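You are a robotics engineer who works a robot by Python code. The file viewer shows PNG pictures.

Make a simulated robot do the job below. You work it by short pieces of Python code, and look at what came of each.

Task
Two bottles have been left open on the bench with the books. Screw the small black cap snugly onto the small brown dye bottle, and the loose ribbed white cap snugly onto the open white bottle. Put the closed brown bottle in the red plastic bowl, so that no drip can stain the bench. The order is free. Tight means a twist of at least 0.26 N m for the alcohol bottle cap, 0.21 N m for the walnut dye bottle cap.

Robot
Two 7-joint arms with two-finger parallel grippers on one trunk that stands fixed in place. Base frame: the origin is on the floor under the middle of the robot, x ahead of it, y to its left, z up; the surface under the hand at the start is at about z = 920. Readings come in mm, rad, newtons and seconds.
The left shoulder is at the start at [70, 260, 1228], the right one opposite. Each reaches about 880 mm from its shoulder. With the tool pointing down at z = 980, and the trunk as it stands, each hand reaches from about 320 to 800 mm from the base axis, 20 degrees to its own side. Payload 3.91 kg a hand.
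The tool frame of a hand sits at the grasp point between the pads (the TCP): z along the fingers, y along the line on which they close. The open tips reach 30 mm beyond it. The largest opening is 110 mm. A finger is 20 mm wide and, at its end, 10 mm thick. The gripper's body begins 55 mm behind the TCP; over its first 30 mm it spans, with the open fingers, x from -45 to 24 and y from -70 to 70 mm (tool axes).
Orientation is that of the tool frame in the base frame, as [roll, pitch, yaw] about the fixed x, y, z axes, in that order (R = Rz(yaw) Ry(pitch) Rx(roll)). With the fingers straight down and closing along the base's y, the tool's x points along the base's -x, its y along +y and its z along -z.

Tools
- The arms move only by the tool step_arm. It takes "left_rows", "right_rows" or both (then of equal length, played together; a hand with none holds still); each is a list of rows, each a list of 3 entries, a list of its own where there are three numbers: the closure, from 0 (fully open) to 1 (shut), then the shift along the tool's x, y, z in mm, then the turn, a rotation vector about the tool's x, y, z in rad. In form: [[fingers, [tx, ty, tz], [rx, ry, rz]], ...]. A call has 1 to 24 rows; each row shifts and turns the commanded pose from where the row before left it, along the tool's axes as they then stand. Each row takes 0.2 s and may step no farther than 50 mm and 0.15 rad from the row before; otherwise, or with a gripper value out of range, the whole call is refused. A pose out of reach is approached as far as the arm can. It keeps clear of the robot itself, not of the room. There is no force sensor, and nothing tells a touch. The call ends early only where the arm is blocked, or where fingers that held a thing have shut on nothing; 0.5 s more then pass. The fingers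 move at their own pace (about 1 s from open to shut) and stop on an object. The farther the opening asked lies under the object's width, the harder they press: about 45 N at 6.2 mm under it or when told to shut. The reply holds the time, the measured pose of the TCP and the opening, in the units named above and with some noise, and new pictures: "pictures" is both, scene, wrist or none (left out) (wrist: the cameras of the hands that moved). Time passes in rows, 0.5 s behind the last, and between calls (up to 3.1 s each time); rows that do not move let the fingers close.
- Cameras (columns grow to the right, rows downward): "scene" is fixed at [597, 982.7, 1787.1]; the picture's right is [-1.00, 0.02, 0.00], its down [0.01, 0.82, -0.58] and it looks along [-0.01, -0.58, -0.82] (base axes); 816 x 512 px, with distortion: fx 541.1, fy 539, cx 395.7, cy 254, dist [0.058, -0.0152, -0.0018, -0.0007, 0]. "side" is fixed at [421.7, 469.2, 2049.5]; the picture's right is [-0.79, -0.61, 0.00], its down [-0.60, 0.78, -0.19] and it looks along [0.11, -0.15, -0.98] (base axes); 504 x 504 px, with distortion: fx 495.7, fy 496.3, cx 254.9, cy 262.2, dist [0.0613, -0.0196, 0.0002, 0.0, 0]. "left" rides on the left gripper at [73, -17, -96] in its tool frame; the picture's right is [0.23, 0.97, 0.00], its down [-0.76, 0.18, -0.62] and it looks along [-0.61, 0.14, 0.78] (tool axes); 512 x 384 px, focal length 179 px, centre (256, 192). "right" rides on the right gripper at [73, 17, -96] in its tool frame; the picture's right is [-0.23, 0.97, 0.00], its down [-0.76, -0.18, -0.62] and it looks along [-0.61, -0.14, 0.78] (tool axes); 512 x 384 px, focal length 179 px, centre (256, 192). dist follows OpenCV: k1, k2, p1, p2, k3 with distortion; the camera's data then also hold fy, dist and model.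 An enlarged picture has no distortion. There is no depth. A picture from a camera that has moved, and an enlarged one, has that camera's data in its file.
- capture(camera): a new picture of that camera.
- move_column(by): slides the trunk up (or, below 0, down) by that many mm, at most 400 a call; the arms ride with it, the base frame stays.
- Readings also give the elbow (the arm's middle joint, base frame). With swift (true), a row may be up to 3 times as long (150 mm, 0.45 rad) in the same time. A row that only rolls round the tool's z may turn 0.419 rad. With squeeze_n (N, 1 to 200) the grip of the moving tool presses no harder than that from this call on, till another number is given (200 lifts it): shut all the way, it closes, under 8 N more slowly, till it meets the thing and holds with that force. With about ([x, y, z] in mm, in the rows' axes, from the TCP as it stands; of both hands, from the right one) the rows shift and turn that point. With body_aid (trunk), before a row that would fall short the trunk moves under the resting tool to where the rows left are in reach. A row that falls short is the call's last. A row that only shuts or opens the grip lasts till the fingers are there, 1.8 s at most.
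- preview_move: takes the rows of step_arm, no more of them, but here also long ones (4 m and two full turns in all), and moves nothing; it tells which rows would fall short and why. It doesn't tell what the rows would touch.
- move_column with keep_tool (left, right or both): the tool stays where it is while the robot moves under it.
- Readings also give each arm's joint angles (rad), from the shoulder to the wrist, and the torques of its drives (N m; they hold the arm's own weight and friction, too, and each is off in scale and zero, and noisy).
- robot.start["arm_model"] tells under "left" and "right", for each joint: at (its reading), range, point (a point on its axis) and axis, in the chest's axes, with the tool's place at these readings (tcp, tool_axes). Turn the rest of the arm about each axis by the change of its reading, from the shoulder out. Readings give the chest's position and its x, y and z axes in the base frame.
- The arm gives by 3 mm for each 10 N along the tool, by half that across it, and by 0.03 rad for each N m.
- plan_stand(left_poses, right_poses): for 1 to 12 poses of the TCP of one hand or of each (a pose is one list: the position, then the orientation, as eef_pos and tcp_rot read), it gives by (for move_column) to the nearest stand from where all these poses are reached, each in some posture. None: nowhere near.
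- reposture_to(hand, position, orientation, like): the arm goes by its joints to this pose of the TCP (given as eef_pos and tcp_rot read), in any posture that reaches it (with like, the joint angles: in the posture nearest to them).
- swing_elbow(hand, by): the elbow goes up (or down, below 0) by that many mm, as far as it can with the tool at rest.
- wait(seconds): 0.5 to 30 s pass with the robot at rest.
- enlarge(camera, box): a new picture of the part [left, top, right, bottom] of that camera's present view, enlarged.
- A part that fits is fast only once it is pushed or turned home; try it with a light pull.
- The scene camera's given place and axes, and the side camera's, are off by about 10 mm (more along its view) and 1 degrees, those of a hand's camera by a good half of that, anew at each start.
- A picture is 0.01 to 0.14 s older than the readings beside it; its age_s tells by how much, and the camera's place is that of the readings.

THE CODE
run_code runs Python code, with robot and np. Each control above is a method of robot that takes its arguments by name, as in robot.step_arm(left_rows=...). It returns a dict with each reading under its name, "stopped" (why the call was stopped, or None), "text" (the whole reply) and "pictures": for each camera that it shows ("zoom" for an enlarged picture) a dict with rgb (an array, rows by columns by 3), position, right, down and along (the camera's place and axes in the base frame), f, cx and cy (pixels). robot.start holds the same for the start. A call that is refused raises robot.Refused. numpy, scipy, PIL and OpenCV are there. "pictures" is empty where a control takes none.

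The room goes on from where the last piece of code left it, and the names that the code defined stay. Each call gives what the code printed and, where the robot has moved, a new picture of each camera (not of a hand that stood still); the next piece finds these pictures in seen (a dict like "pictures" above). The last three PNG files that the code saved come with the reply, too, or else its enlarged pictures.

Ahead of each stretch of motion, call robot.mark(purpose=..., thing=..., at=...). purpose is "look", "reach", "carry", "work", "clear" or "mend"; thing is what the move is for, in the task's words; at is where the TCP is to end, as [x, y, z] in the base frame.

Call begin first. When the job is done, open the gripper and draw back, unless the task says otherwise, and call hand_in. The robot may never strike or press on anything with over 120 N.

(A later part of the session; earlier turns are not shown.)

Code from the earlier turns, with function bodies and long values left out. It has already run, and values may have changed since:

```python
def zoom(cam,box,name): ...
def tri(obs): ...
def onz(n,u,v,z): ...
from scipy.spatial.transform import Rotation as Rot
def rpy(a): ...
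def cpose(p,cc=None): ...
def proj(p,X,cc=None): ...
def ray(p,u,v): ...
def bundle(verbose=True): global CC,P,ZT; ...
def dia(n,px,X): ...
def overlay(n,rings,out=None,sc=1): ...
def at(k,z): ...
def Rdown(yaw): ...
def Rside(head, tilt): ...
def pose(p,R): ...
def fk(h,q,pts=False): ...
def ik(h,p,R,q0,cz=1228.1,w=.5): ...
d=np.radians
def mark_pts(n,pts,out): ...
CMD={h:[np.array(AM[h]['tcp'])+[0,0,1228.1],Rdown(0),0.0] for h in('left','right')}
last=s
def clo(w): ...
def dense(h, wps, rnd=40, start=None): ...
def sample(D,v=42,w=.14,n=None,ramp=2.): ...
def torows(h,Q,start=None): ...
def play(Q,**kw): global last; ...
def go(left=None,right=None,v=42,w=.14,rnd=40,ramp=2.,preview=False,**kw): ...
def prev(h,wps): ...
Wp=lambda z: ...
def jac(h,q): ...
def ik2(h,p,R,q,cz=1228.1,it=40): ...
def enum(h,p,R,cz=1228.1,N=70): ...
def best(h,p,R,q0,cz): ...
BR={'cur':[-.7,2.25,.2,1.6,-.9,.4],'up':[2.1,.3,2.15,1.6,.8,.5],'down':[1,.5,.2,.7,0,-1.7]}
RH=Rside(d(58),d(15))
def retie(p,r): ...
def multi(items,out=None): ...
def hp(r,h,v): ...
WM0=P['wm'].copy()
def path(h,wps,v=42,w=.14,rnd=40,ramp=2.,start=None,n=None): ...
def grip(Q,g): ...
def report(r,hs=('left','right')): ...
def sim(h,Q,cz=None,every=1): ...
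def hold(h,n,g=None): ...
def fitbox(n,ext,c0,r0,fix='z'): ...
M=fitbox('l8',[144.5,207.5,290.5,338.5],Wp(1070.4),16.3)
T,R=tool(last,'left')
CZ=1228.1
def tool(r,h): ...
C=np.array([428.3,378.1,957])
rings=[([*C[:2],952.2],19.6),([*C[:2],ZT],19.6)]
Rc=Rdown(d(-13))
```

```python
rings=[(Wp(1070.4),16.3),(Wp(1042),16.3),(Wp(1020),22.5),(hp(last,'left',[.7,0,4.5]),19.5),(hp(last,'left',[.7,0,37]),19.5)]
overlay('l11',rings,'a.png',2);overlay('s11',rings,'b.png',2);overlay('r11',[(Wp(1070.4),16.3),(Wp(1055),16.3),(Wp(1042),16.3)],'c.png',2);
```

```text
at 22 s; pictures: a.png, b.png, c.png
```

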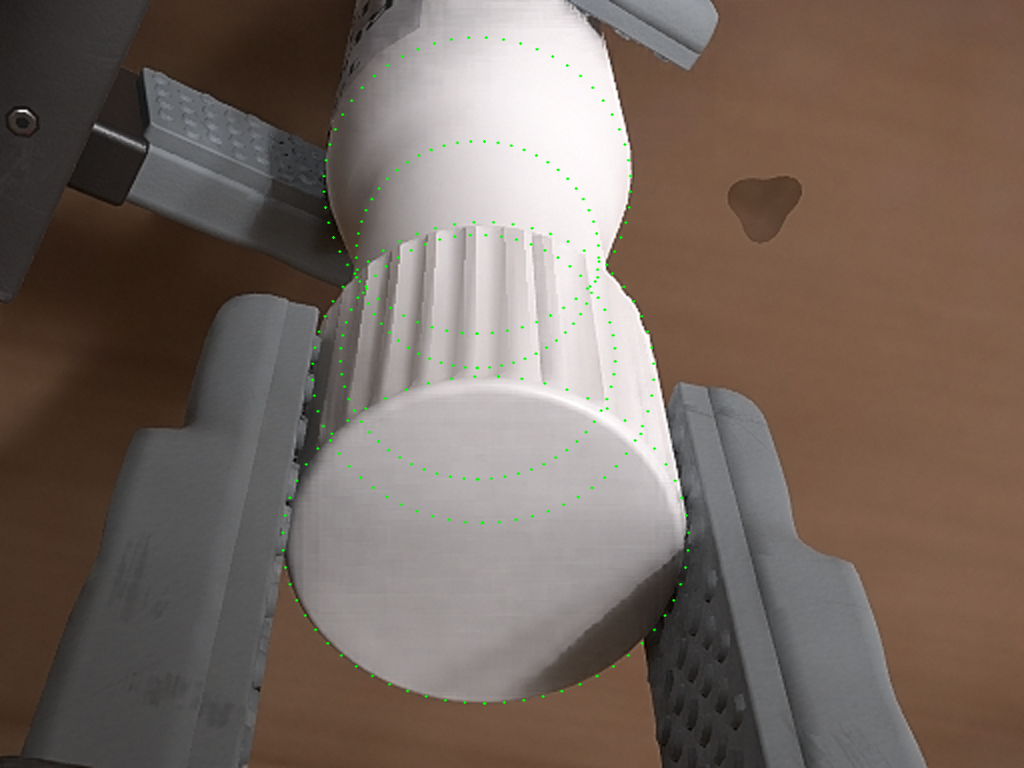

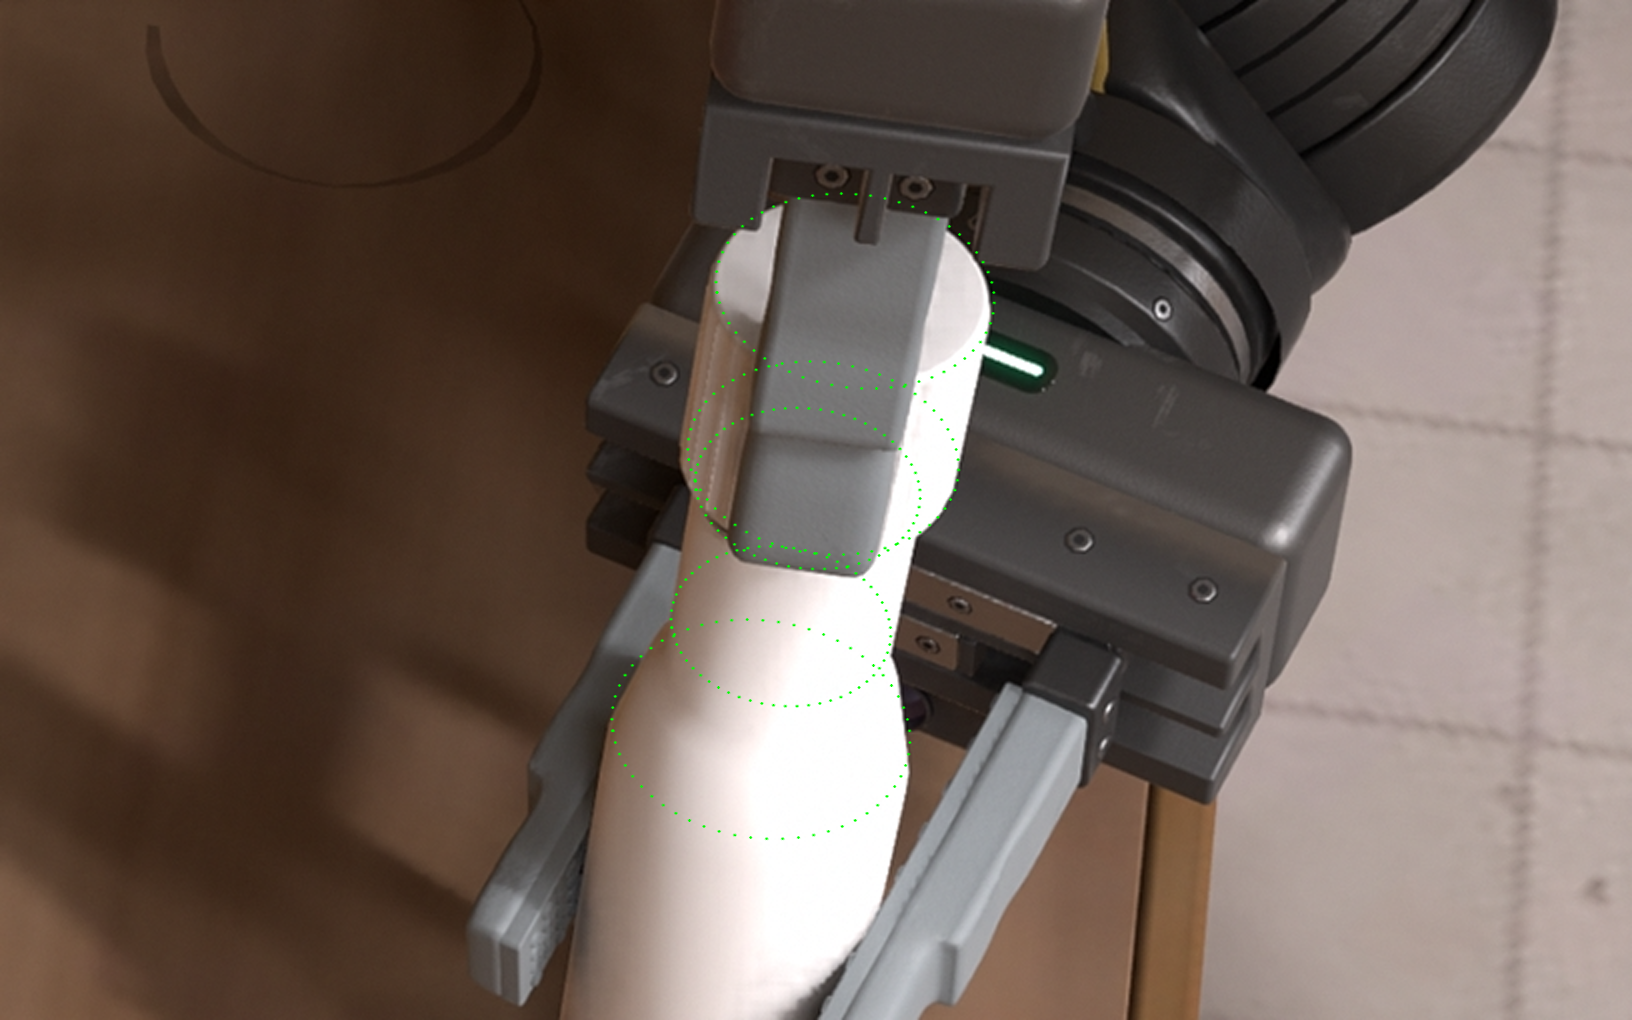

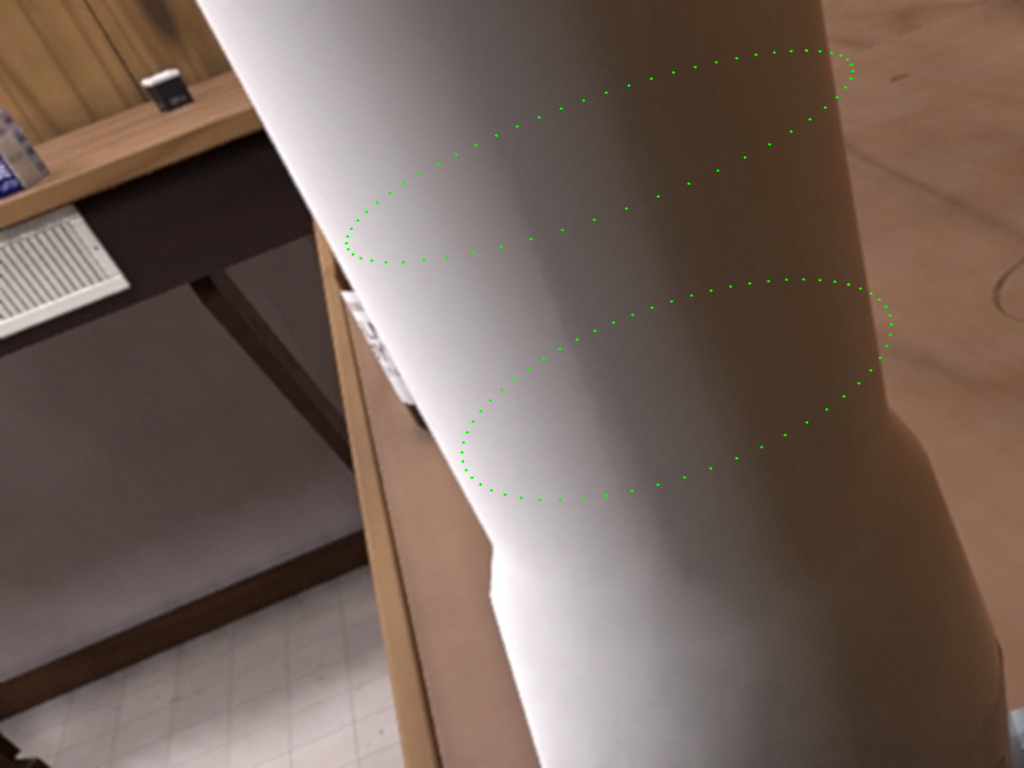

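```python
W=np.array([406.1,268.4])
r=go(left=[(Wp(1100),None,1)],v=8,ramp=1)
if tool(r,'left')[0][2]<1100.8:
    r=go(left=[(Wp(1081),None,1)],v=7,ramp=1)
multi([('left',[206,115,316,213],'l12'),('scene',[440,110,530,190],'s12'),('right',[90,0,290,150],'r12')]);report(r,['right'])
```

```text
rows 3
t 23.2 stopped None chest [0.1, 0.7, 1229.0]
left [ 406.2  269.  1099. ] err [ 0.1  0.6 -1. ] [-0.004  0.006 -0.003] eef err [ 0.1  1.1 -0.3] w 37.8
   q [-0.73, 2.494, 0.895, 2.3, -1.059, 0.417, 2.875] tq [19.58, 4.81, 3.85, -2.37, -0.07, -0.32, -0.06] elb [292.2, 466.2, 1448.2]
rows 4
t 24.3 stopped None chest [-0.1, 0.5, 1228.7]
left [ 406.   269.2 1081.2] err [-0.1  0.8  0.2] [-0.003  0.007 -0.004] eef err [-0.8  2.  -0.7] w 37.8
   q [-0.78, 2.491, 0.897, 2.311, -1.058, 0.363, 2.882] tq [19.12, 4.13, 4.02, -2.53, -0.25, -0.67, -0.02] elb [303.3, 471.7, 1438.9]
t 24.3 stopped None chest [-0.1, 0.5, 1228.7]
right [402.3 265.  982.9] err [ 0.5  0.4 -0.1] [ 0.     0.    -0.001] eef err [-0.2  1.3 -0.4] w 45.1
   q [0.934, -0.103, -1.696, 1.791, 0.318, -0.916, -2.274] tq [11.89, -6.45, 5.58, 3.46, 1.21, 0.92, 0.05] elb [365.5, -190.7, 1005.1]
at 24 s; pictures: scene, left, side, l12.png, s12.png, r12.png
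```

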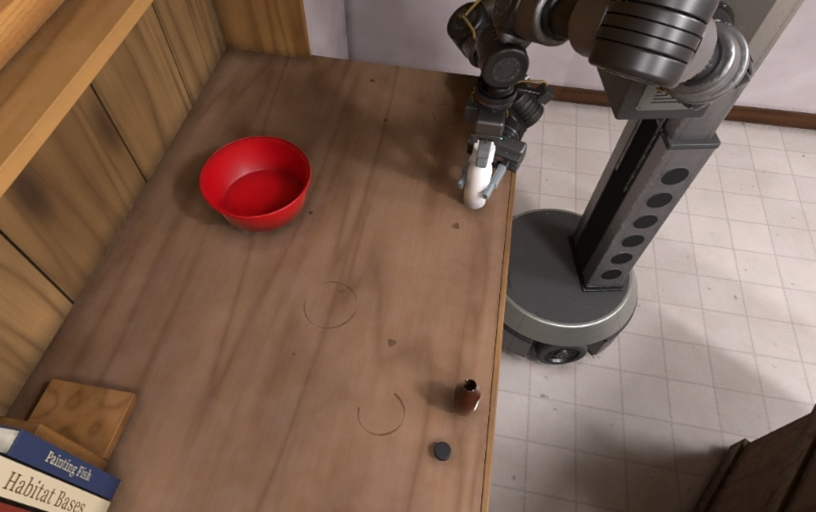

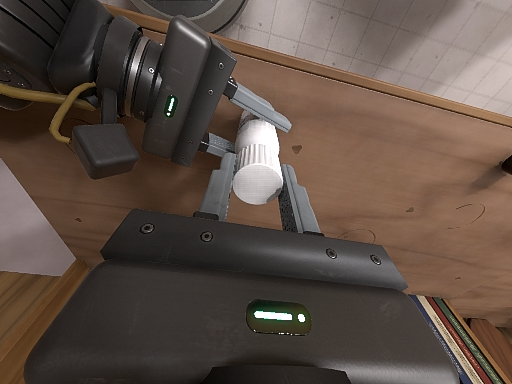

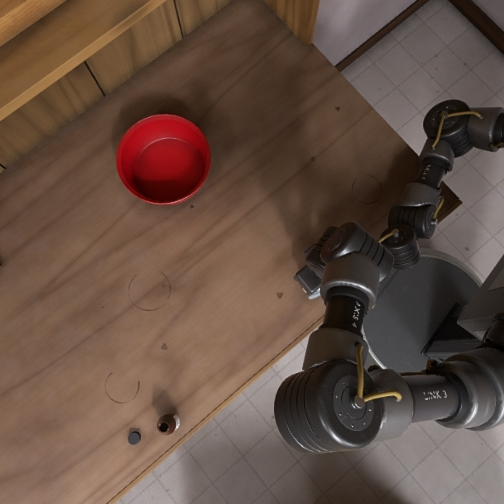

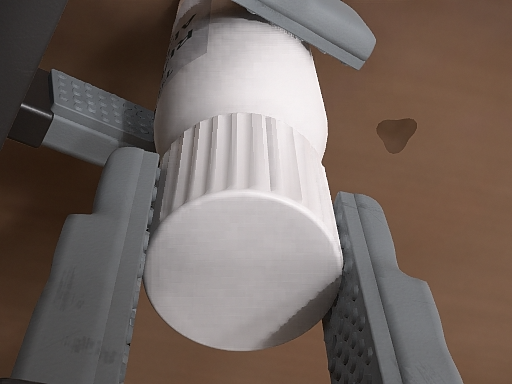

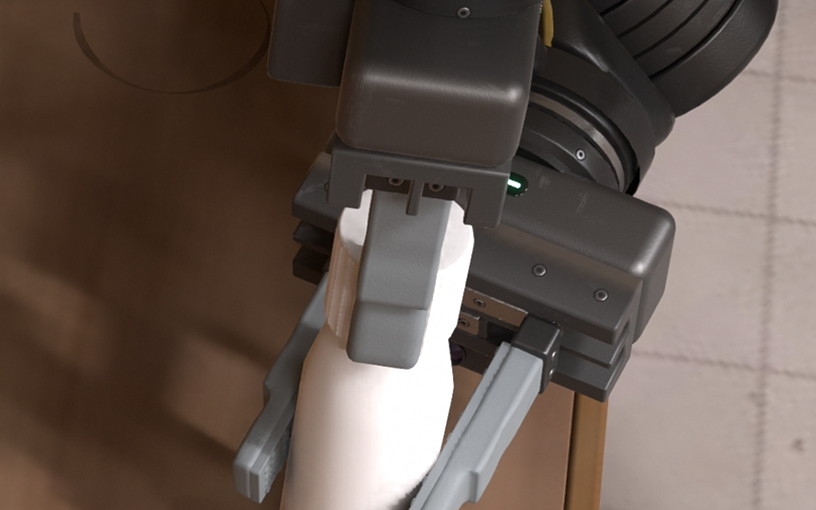

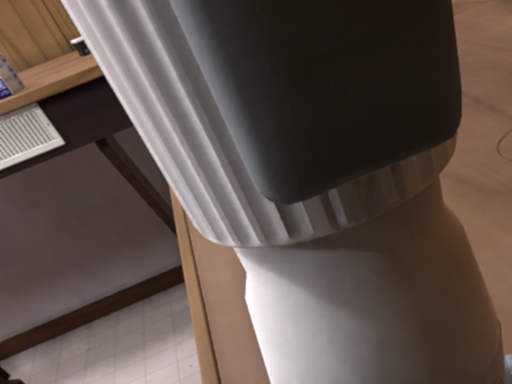

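```python
def turn(steps,h='left',**kw):
    # steps: (dz along the tool, roll)
    global last
    p,R,g=CMD[h];rows=[]
    for dz,a in steps:
        rows.append([g,[0,0,dz],[0,0,a]]);p=p+R[:,2]*dz;R=R@Rot.from_rotvec([0,0,a]).as_matrix()
    r=robot.step_arm(**{h+'_rows':rows},**kw);last=r;CMD[h]=[p,R,g];report(r)
    if r['stopped']: print(r['text'])
    return r
robot.mark(purpose='work',thing='ribbed white cap',at=Wp(1077).tolist())
r=turn([(1.5,.05),(.5,.15)]+[(0,.33)]*9)
multi([('left',[206,115,316,213],'l13'),('scene',[440,110,530,190],'s13'),('right',[90,0,390,225],'r13')])
```

```text
t 26.9 stopped None chest [-0.0, 0.7, 1229.0]
left [ 405.2  269.1 1079.2] err [-0.9  0.7  0.2] [-0.     0.002  0.003] eef err [-0.6  2.3  0.9] w 37.8
   q [-0.785, 2.492, 0.899, 2.318, -1.059, 0.351, -0.274] tq [20.6, 4.13, 3.89, -2.78, -0.02, -1.24, -0.1] elb [306.4, 468.6, 1443.0]
right [402.9 264.9 982.2] err [ 1.1  0.2 -0.8] [ 0.001  0.003 -0.005] eef err [ 2.   0.4 -0.5] w 45.1
   q [0.932, -0.103, -1.696, 1.789, 0.321, -0.916, -2.274] tq [11.41, -7.12, 5.01, 3.6, 1.09, 1.2, -0.12] elb [365.5, -190.7, 1005.1]
at 27 s; pictures: scene, left, side, l13.png, s13.png, r13.png
```

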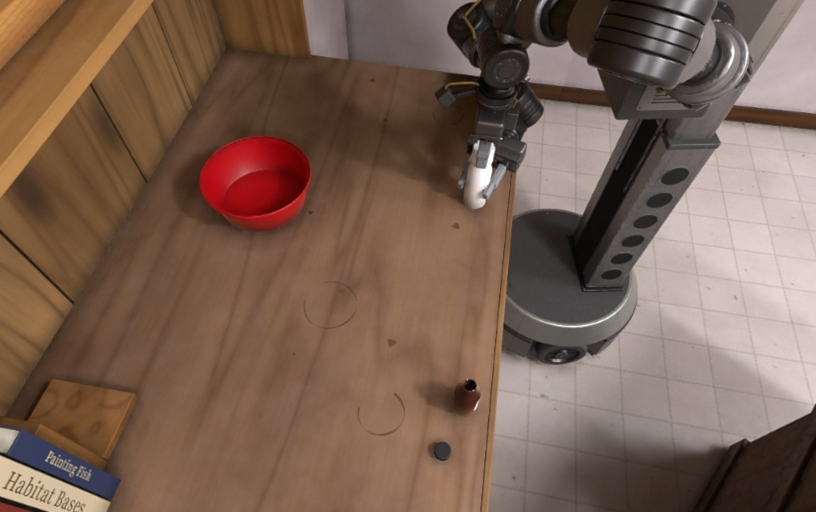

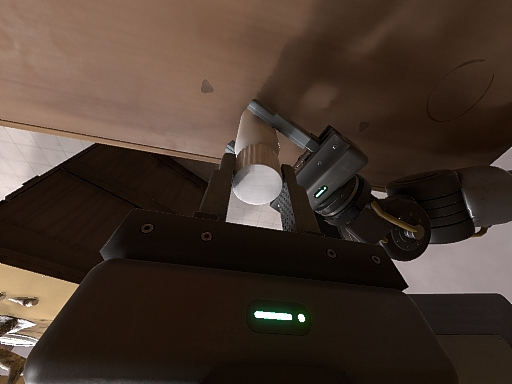

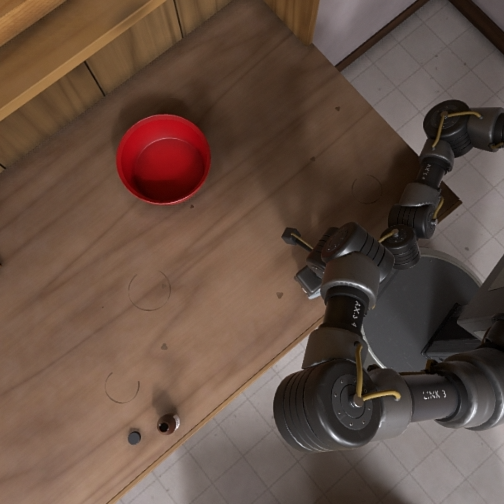

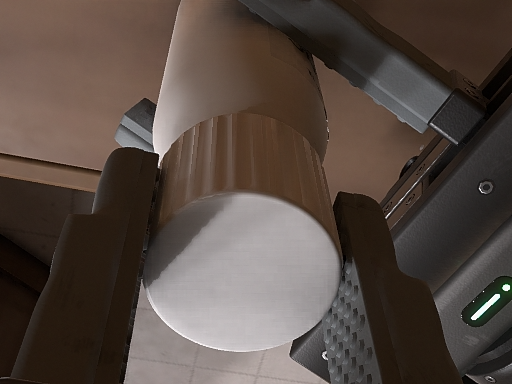

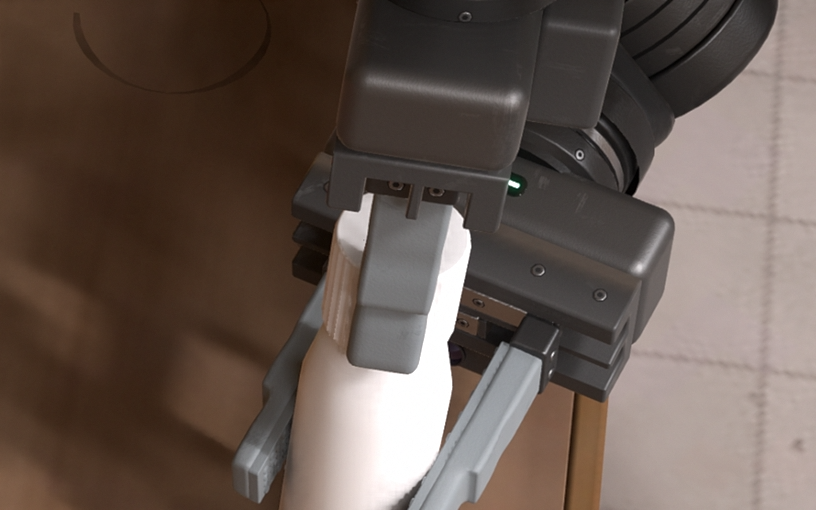

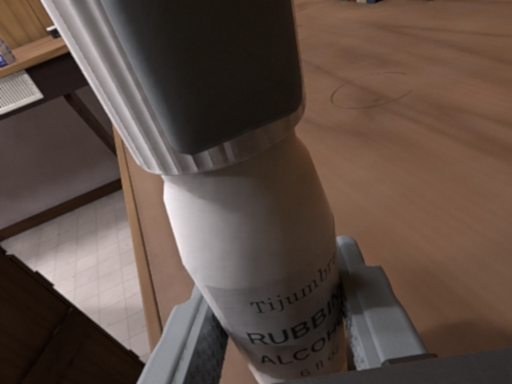

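```python
def turn(steps,h='left',**kw):
    # steps: (shift in base axes or dz down, roll)
    global last
    p,R,g=CMD[h];rows=[]
    for dz,a in steps:
        v=np.array([0,0,-dz],float) if np.isscalar(dz) else np.array(dz,float)
        rows.append([g,(R.T@v+0.).tolist(),[0,0,a]]);p=p+v;R=R@Rot.from_rotvec([0,0,a]).as_matrix()
    r=robot.step_arm(**{h+'_rows':rows},**kw);last=r;CMD[h]=[p,R,g];report(r)
    if r['stopped']: print(r['text'])
    return r
r=turn([([-1,.3,-1],.15)]+[(0,.33)]*4)
for i in range(3):
    if r['left_joint torques'][6]<-.3 or r['stopped']: break
    r=turn([(.2,.15),(0,.22)])
multi([('left',[206,115,316,213],'l14'),('scene',[440,110,530,190],'s14'),('right',[90,0,390,225],'r14')])
```

```text
t 28.4 stopped None chest [-0.5, 0.4, 1226.8]
left [ 405.4  269.9 1079.3] err [0.3 1.2 1.3] [-0.002  0.004  0.006] eef err [0.9 2.  0.5] w 37.9
   q [-0.787, 2.487, 0.902, 2.316, -1.063, 0.354, -1.745] tq [20.32, 4.41, 3.93, -2.16, -0.01, -0.33, -0.47] elb [309.3, 470.5, 1437.5]
right [401.3 265.7 983.6] err [-0.4  1.   0.6] [ 0.001  0.002 -0.012] eef err [ 1.3  0.5 -0.7] w 45.1
   q [0.932, -0.11, -1.702, 1.791, 0.34, -0.93, -2.285] tq [11.68, -6.45, 5.74, 3.47, 1.12, 1.11, 0.01] elb [368.7, -188.2, 1000.9]
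at 28 s; pictures: scene, left, side, l14.png, s14.png, r14.png
```

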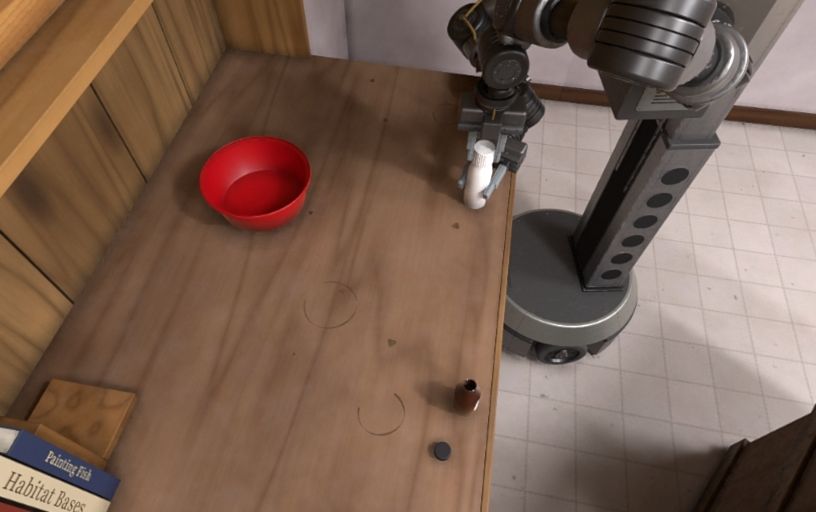

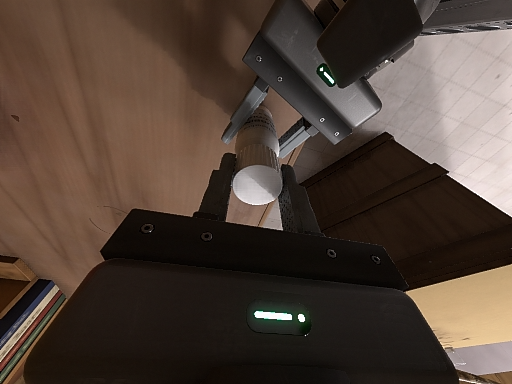

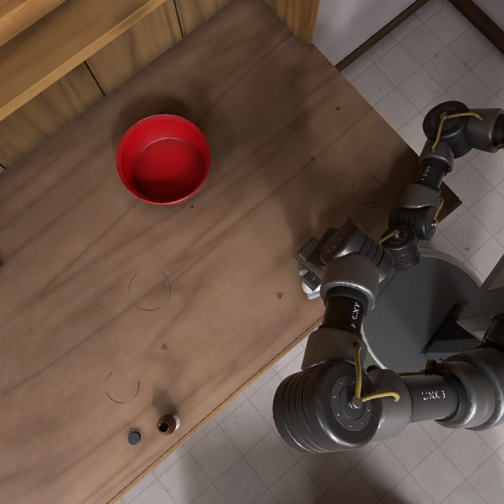

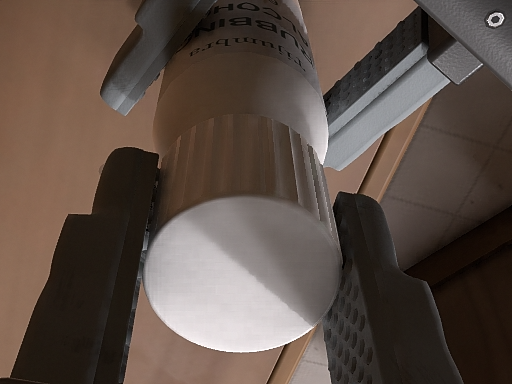

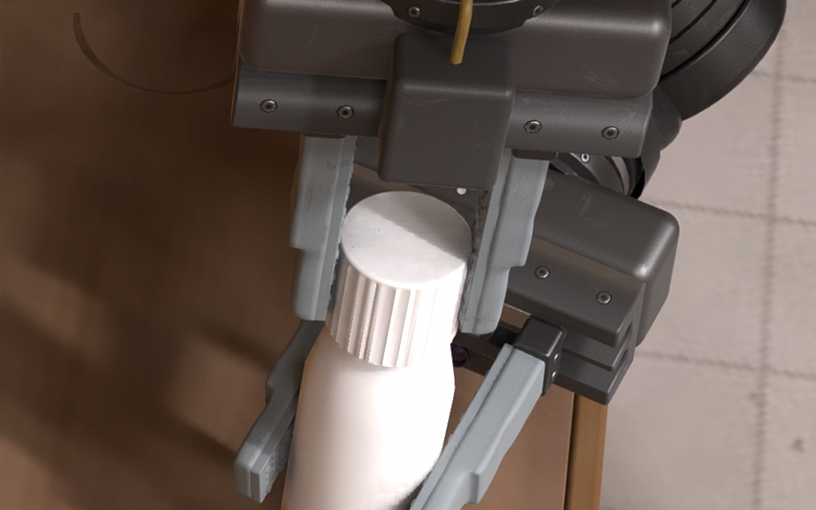

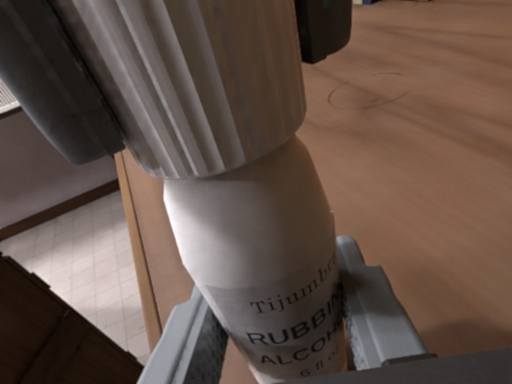

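```python
r=turn([(0,.05),(0,.05)])
multi([('left',[206,115,316,213],'l15'),('scene',[440,110,530,190],'s15'),('right',[90,0,390,225],'r15')])
```

```text
t 29.2 stopped None chest [-0.4, 0.6, 1226.8]
left [ 405.2  269.6 1079.2] err [0.1 0.9 1.2] [-0.004 -0.002  0.002] eef err [0.5 1.7 0.5] w 37.8
   q [-0.784, 2.487, 0.899, 2.321, -1.058, 0.347, -1.845] tq [19.83, 4.49, 4.13, -1.46, 0.08, -0.04, -0.51] elb [305.2, 470.9, 1434.5]
right [401.5 265.1 983. ] err [-0.2  0.4 -0. ] [-0.    -0.001 -0.015] eef err [ 1.2  0.3 -0.8] w 45.1
   q [0.932, -0.11, -1.707, 1.791, 0.351, -0.932, -2.293] tq [12.81, -6.01, 5.58, 3.71, 1.47, 1.34, -0.06] elb [368.7, -188.2, 1000.9]
at 29 s; pictures: scene, left, side, l15.png, s15.png, r15.png
```

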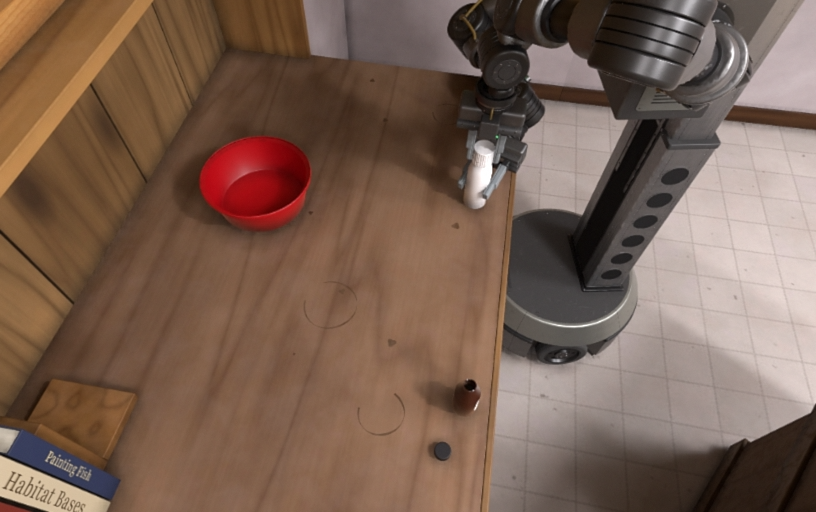

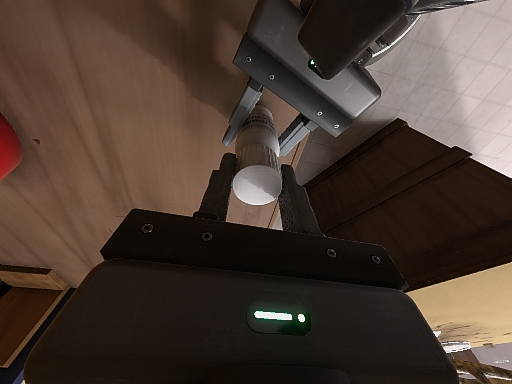

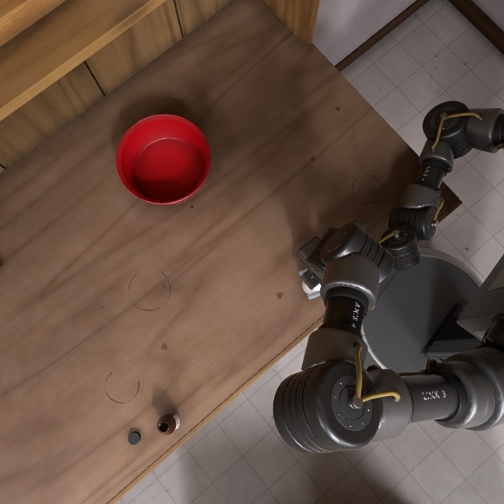

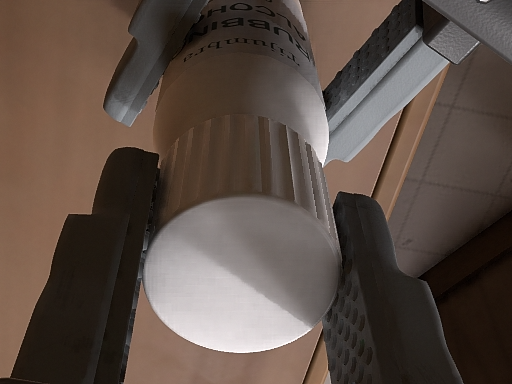

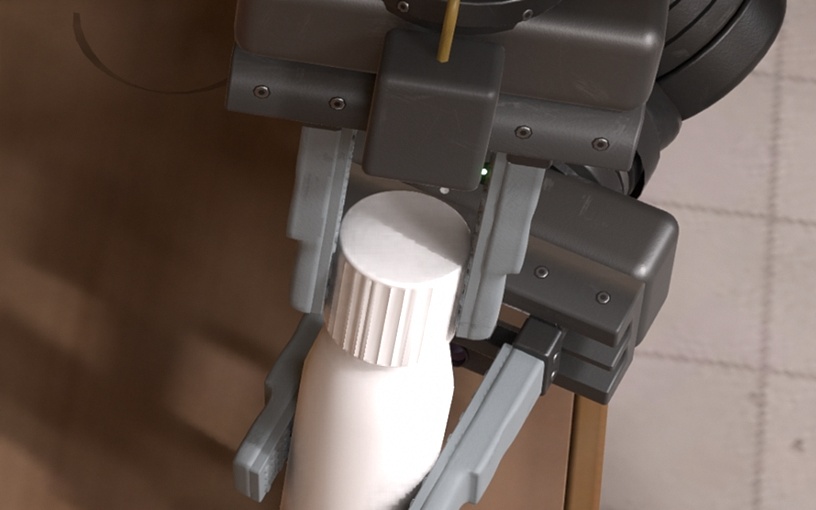

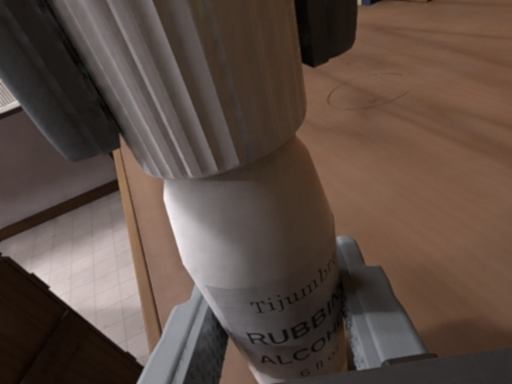

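```python
robot.mark(purpose='clear',thing='white bottle',at=CMD['right'][0].tolist())
p,R,g=CMD['left']
r=play({'right':hold('right',1,clo(85))})
robot.mark(purpose='carry',thing='closed white bottle',at=[*WM0[:2],1079.0])
Lw=[([*p[:2],1100],None,1),([*WM0[:2],1100],None,1),([*WM0[:2],1079.2],None,1)]
Q=go(left=Lw,v=28,ramp=3,rnd=15,preview=True);sim('left',Q['left'],every=6)
r=play(Q)
multi([('scene',[440,225,540,325],'s16'),('right',[120,0,280,120],'r16')])
```

```text
t 30.3 stopped None chest [-0.5, 0.5, 1226.9]
right [401.6 265.2 983. ] err [-0.2  0.5  0. ] [-0.001 -0.003  0.001] eef err [0.  0.6 0.2] w 84.9
   q [0.935, -0.103, -1.698, 1.792, 0.319, -0.915, -2.276] tq [12.49, -5.43, 5.98, 3.47, 1.48, 0.91, 0.14] elb [367.3, -191.8, 1001.4]
rows 13
every row is in reach
0 [ 405.  269. 1083.] [-0.77  2.49  0.9   2.32 -1.06  0.36 -1.84] [ 304.  469. 1440.]
6 [ 415.  404. 1100.] [-0.61  2.21  0.71  2.15 -1.27  0.42 -2.35] [ 228.  551. 1412.]
12 [ 423.  510. 1079.] [-0.57  2.06  0.55  1.9  -1.36  0.36 -2.76] [ 197.  585. 1376.]
t 33.8 stopped None chest [0.1, 0.5, 1228.4]
left [ 422.   511.  1079.7] err [-0.9  1.   0.5] [-0.002 -0.001 -0.004] eef err [-0.6  1.7 -0.1] w 37.9
   q [-0.471, 2.154, 0.332, 1.92, -1.185, 0.41, -2.735] tq [16.02, 14.55, 5.28, -2.09, 0.06, -0.05, -0.01] elb [196.9, 569.8, 1408.3]
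at 34 s; pictures: scene, right, left, side, s16.png, r16.png
```

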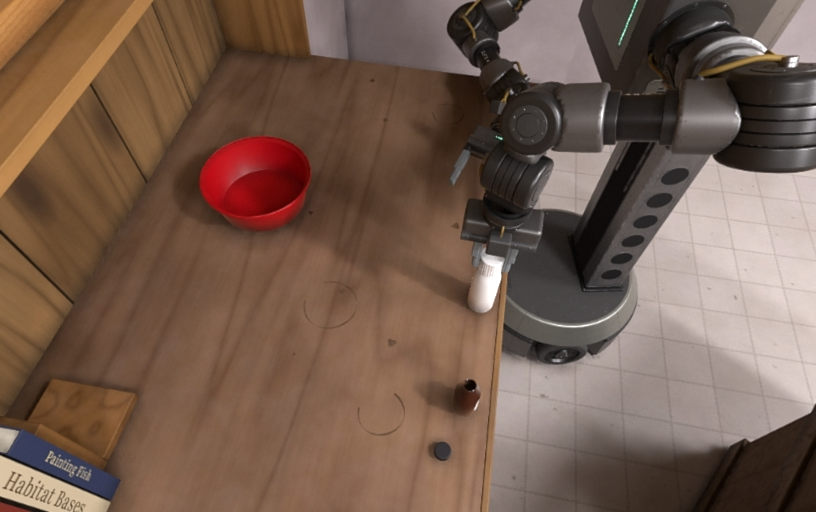

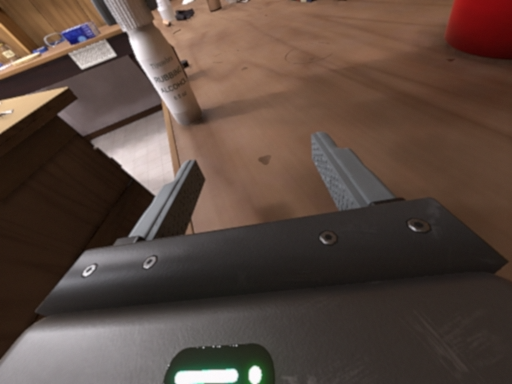

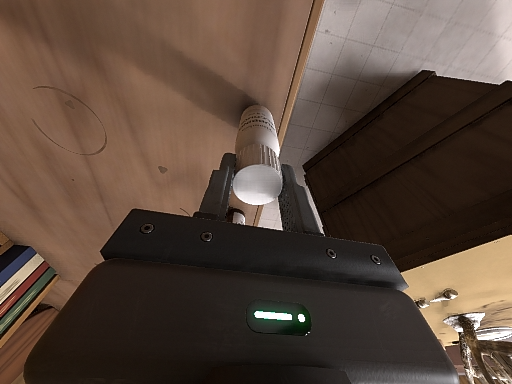

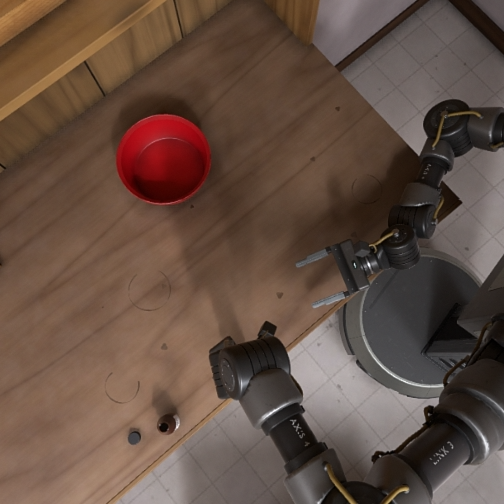

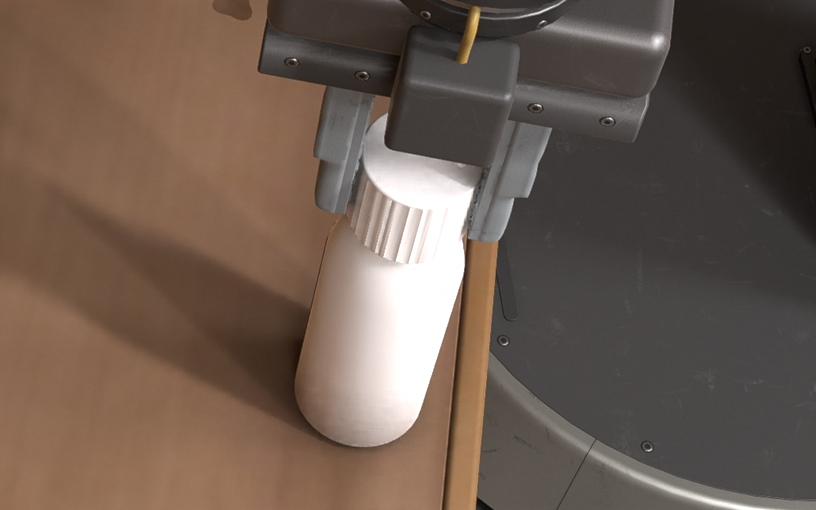

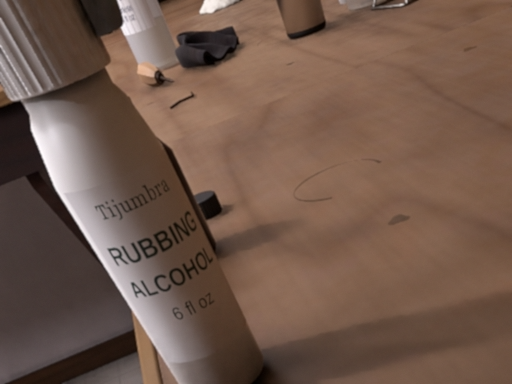

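```python
for dz in (100,120,140,160,180):
    up=np.array([0,0,dz])
    print(dz,best('left',np.array(at('bc',951)),Rdown(0),BR['cur'],1228-dz))
    prev('left',[(at('wm',1130),Rdown(d(170))),(at('bm',1000)+up,Rdown(d(270))),(at('bm',975)+up,Rdown(d(-20))),(np.array([440,330,1050])+up,Rdown(d(-20))),(np.array([560,520,1040])+up,Rdown(d(-20))),(at('bc',985)+up,Rdown(d(-20))),(at('bc',951)+up,Rdown(d(-20)))])
for W2 in([440,330],[430,340]):
  for head in(58,68):
    R2=Rside(d(head),d(15));print(W2,head)
    Q=path('right',[(CMD['right'][0]+[0,0,140],None,None),([*W2,956+140],R2,None)],v=20);sim('right',Q,every=8)
    print(best('right',[*W2,956],R2,last['right_joint angles'],1088))
enum('right',[440,330,956],RH,1088)
```

```text
100 (np.float64(-0.02), array([-1.169,  2.322, -0.31 ,  0.559,  0.029,  1.282]))
every row is in reach
120 (np.float64(0.02), array([-1.134,  2.329, -0.336,  0.548,  0.037,  1.318]))
every row is in reach
140 (np.float64(0.05), array([-1.107,  2.335, -0.357,  0.527,  0.045,  1.359]))
every row is in reach
160 (np.float64(0.07), array([-1.087,  2.339, -0.37 ,  0.494,  0.051,  1.406]))
every row is in reach
180 (np.float64(0.07), array([-1.077,  2.341, -0.374,  0.444,  0.051,  1.463]))
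left hand would fall short: row 5, 6 (row 5: joint 2, 5 at its end (1 is at the shoulder); short by 19.0 mm and 0.0 rad; another posture of the arm reaches the last pose; with body_aid the robot looks for a place from which the rows are in reach)
[440, 330] 58
0 [402. 265. 989.] [ 0.94 -0.1  -1.69  1.8   0.3  -0.93 -2.27] [ 369. -191. 1005.]
8 [ 421.  298. 1109.] [ 1.01 -0.25 -1.28  1.79 -0.29 -1.06 -2.01] [ 379. -139. 1044.]
11 [ 440.  330. 1096.] [ 1.04 -0.3  -1.33  1.62 -0.19 -0.96 -2.05] [ 378. -120. 1055.]
(np.float64(0.12), array([ 1.275, -0.276, -1.521,  1.624, -0.218, -0.927]))
[440, 330] 68
0 [402. 265. 989.] [ 0.94 -0.1  -1.69  1.8   0.3  -0.93 -2.27] [ 369. -191. 1005.]
8 [ 421.  298. 1109.] [ 0.99 -0.23 -1.21  1.78 -0.42 -0.96 -1.99] [ 377. -145. 1038.]
11 [ 440.  330. 1096.] [ 1.01 -0.27 -1.21  1.6  -0.41 -0.76 -2.05] [ 378. -131. 1048.]
(np.float64(0.18), array([ 1.327, -0.226, -1.537,  1.606, -0.247, -0.682]))
[430, 340] 58
0 [402. 265. 988.] [ 0.94 -0.1  -1.69  1.8   0.31 -0.93 -2.27] [ 369. -191. 1005.]
8 [ 411.  291. 1113.] [ 1.   -0.24 -1.27  1.83 -0.31 -1.1  -2.  ] [ 377. -141. 1040.]
12 [ 430.  340. 1096.] [ 1.04 -0.33 -1.35  1.61 -0.17 -0.97 -2.05] [ 375. -111. 1058.]
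(np.float64(0.09), array([ 1.26 , -0.308, -1.519,  1.61 , -0.209, -0.946]))
[430, 340] 68
0 [402. 265. 988.] [ 0.94 -0.1  -1.69  1.8   0.31 -0.93 -2.27] [ 369. -191. 1005.]
8 [ 411.  291. 1113.] [ 0.98 -0.23 -1.21  1.83 -0.41 -1.03 -1.99] [ 375. -144. 1035.]
12 [ 430.  340. 1096.] [ 1.01 -0.3  -1.23  1.59 -0.38 -0.77 -2.05] [ 374. -121. 1049.]
(np.float64(0.15), array([ 1.316, -0.256, -1.535,  1.595, -0.247, -0.703]))
   0.13 [ 1.28 -0.28 -1.53  1.62 -0.22 -0.93 -1.67] [ 411. -128.  988.]
   0.01 [ 1.8  -0.39 -1.96  1.63 -0.17 -0.85 -0.93] [ 403.  -91. 1154.]
   0.01 [ 0.73 -0.39 -1.09  1.63 -0.12 -1.   -2.56] [306. -89. 845.]
at 34 s; pictures: scene, side
```

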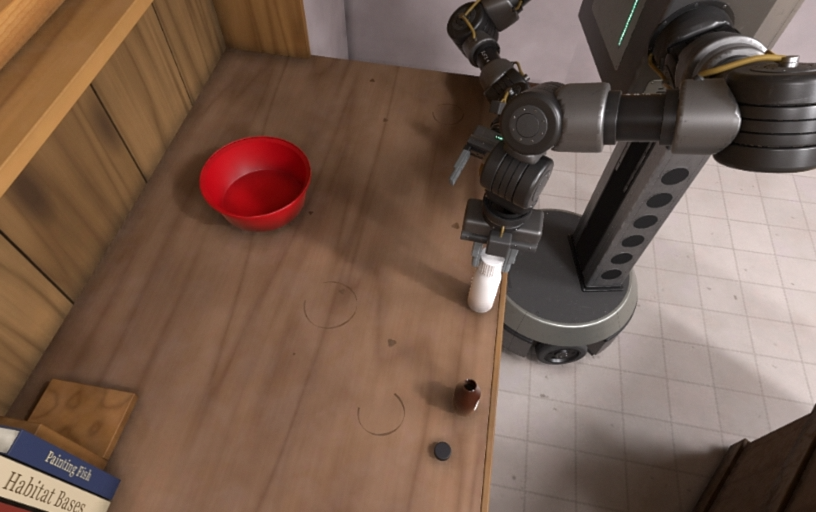

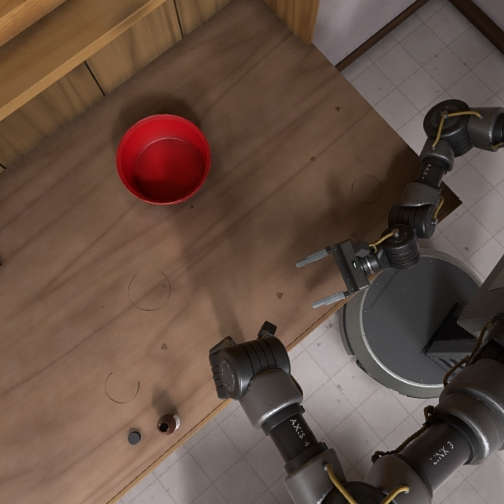

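```python
robot.mark(purpose='clear',thing='closed white bottle',at=[*WM0[:2],1125.0])
r=play({'left':hold('left',1,clo(70))})
Rb=Rdown(d(215))
robot.mark(purpose='reach',thing='small brown dye bottle',at=at('bm',975))
Lw=[([*WM0[:2],1130],None,None),(at('bm',1150),Rb,None)]
r=go(left=Lw,rnd=18,w=.145)
r=robot.swing_elbow(hand='right',by=160);last=r;report(r)
```

```text
t 34.7 stopped None chest [0.1, 0.4, 1228.4]
left [ 422.4  510.5 1079. ] err [-0.5  0.5 -0.2] [-0.004  0.001 -0.002] eef err [0.6 2.1 0. ] w 70.1
   q [-0.475, 2.155, 0.333, 1.918, -1.183, 0.412, -2.733] tq [15.86, 13.28, 4.62, -2.51, -0.01, -0.22, -0.07] elb [197.0, 567.4, 1407.6]
rows 20
t 39.1 stopped None chest [0.7, 0.6, 1229.5]
left [ 470.9  700.5 1149.1] err [-0.7  0.3 -0.9] [-0.002  0.003 -0.002] eef err [-0.3  2.2 -1.2] w 70.1
   q [-0.75, 2.365, 0.031, 0.908, -1.213, 0.965, -1.1] tq [22.0, 13.28, 1.75, -4.34, -0.12, -0.32, -0.09] elb [274.5, 524.6, 1405.8]
t 40.6 stopped None chest [0.5, 0.1, 1230.0]
left [ 471.4  700.3 1148.9] err [-0.2  0.1 -1.1] [-0.003  0.001 -0.004] eef err [-0.5  1.7 -0.9] w 70.1
   q [-0.749, 2.363, 0.035, 0.909, -1.213, 0.962, -1.101] tq [21.28, 13.81, 1.59, -4.48, -0.07, -0.21, -0.07] elb [274.5, 524.6, 1405.8]
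right [402.3 264.3 981. ] err [ 0.6 -0.4 -2. ] [ 0.    -0.002 -0.   ] eef err [0.5 0.1 0.6] w 84.9
   q [1.429, -0.253, -2.18, 1.784, 0.445, -1.018, -1.628] tq [13.43, -1.59, 6.42, 0.9, 1.9, 0.09, 0.05] elb [425.6, -141.7, 1160.9]
at 41 s; pictures: scene, left, side
```

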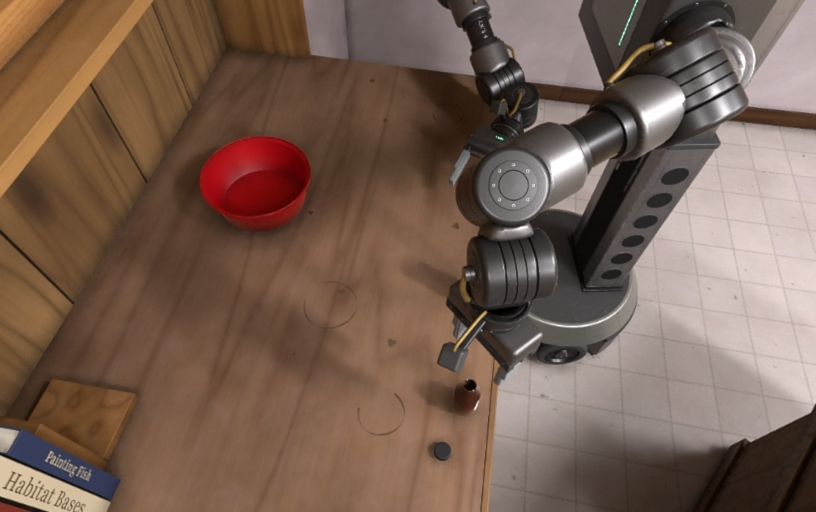

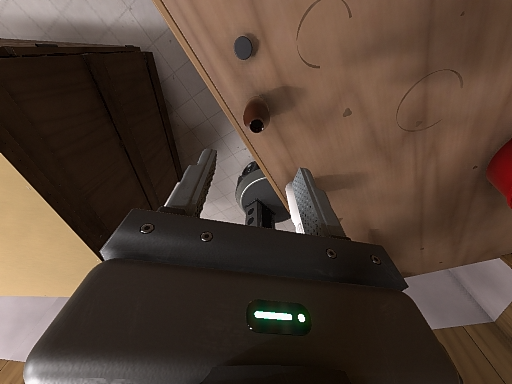

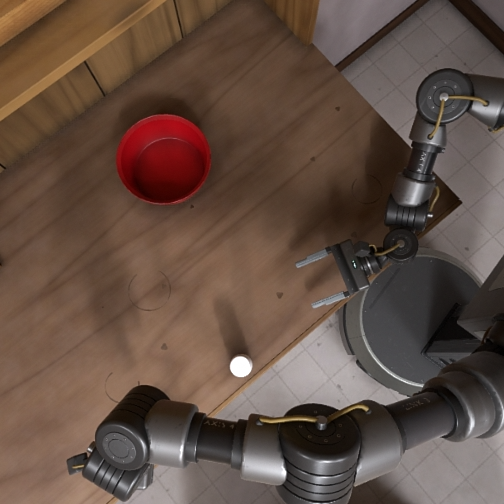

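```python
multi([('left',[214,25,274,70],'l17'),('left',[226,95,286,140],'l18')])
overlay('l17',[(P['bc'],13),(at('bc',ZT),13)],'a.png',2);overlay('l18',[(P['bm'],9.9),(at('bm',972),20),(at('bm',ZT+3),20)],'b.png',2)
W=np.array([440.,330]);RH2=Rside(d(65),d(15));hd=np.array([np.cos(d(65)),np.sin(d(65)),0])
up=np.array([0,0,135.])
Q=path('right',[(CMD['right'][0]+up,None,None),(Wp(956)-5*hd+up,RH2,None)],v=20,rnd=1);sim('right',Q,every=2)
prev('right',[(CMD['right'][0]+up,RH),(Wp(956)-5*hd+up,RH2)])
```

```text
0 [402. 265. 988.] [ 1.43 -0.25 -2.16  1.8   0.42 -1.02 -1.62] [ 425. -143. 1164.]
2 [ 402.  265. 1021.] [ 1.47 -0.22 -2.04  1.85  0.26 -1.05 -1.56] [ 430. -152. 1178.]
4 [ 402.  265. 1060.] [ 1.48 -0.18 -1.88  1.9   0.03 -1.07 -1.46] [ 434. -163. 1187.]
6 [ 402.  265. 1098.] [ 1.48 -0.17 -1.69  1.93 -0.25 -1.08 -1.34] [ 436. -168. 1192.]
8 [ 411.  280. 1111.] [ 1.49 -0.18 -1.65  1.87 -0.3  -0.99 -1.34] [ 435. -162. 1197.]
10 [ 429.  311. 1098.] [ 1.49 -0.22 -1.71  1.72 -0.18 -0.83 -1.43] [ 431. -148. 1195.]
12 [ 438.  325. 1091.] [ 1.48 -0.24 -1.72  1.63 -0.14 -0.74 -1.46] [ 428. -140. 1193.]
every row is in reach
at 41 s; pictures: scene, side, l18.png, a.png, b.png
```

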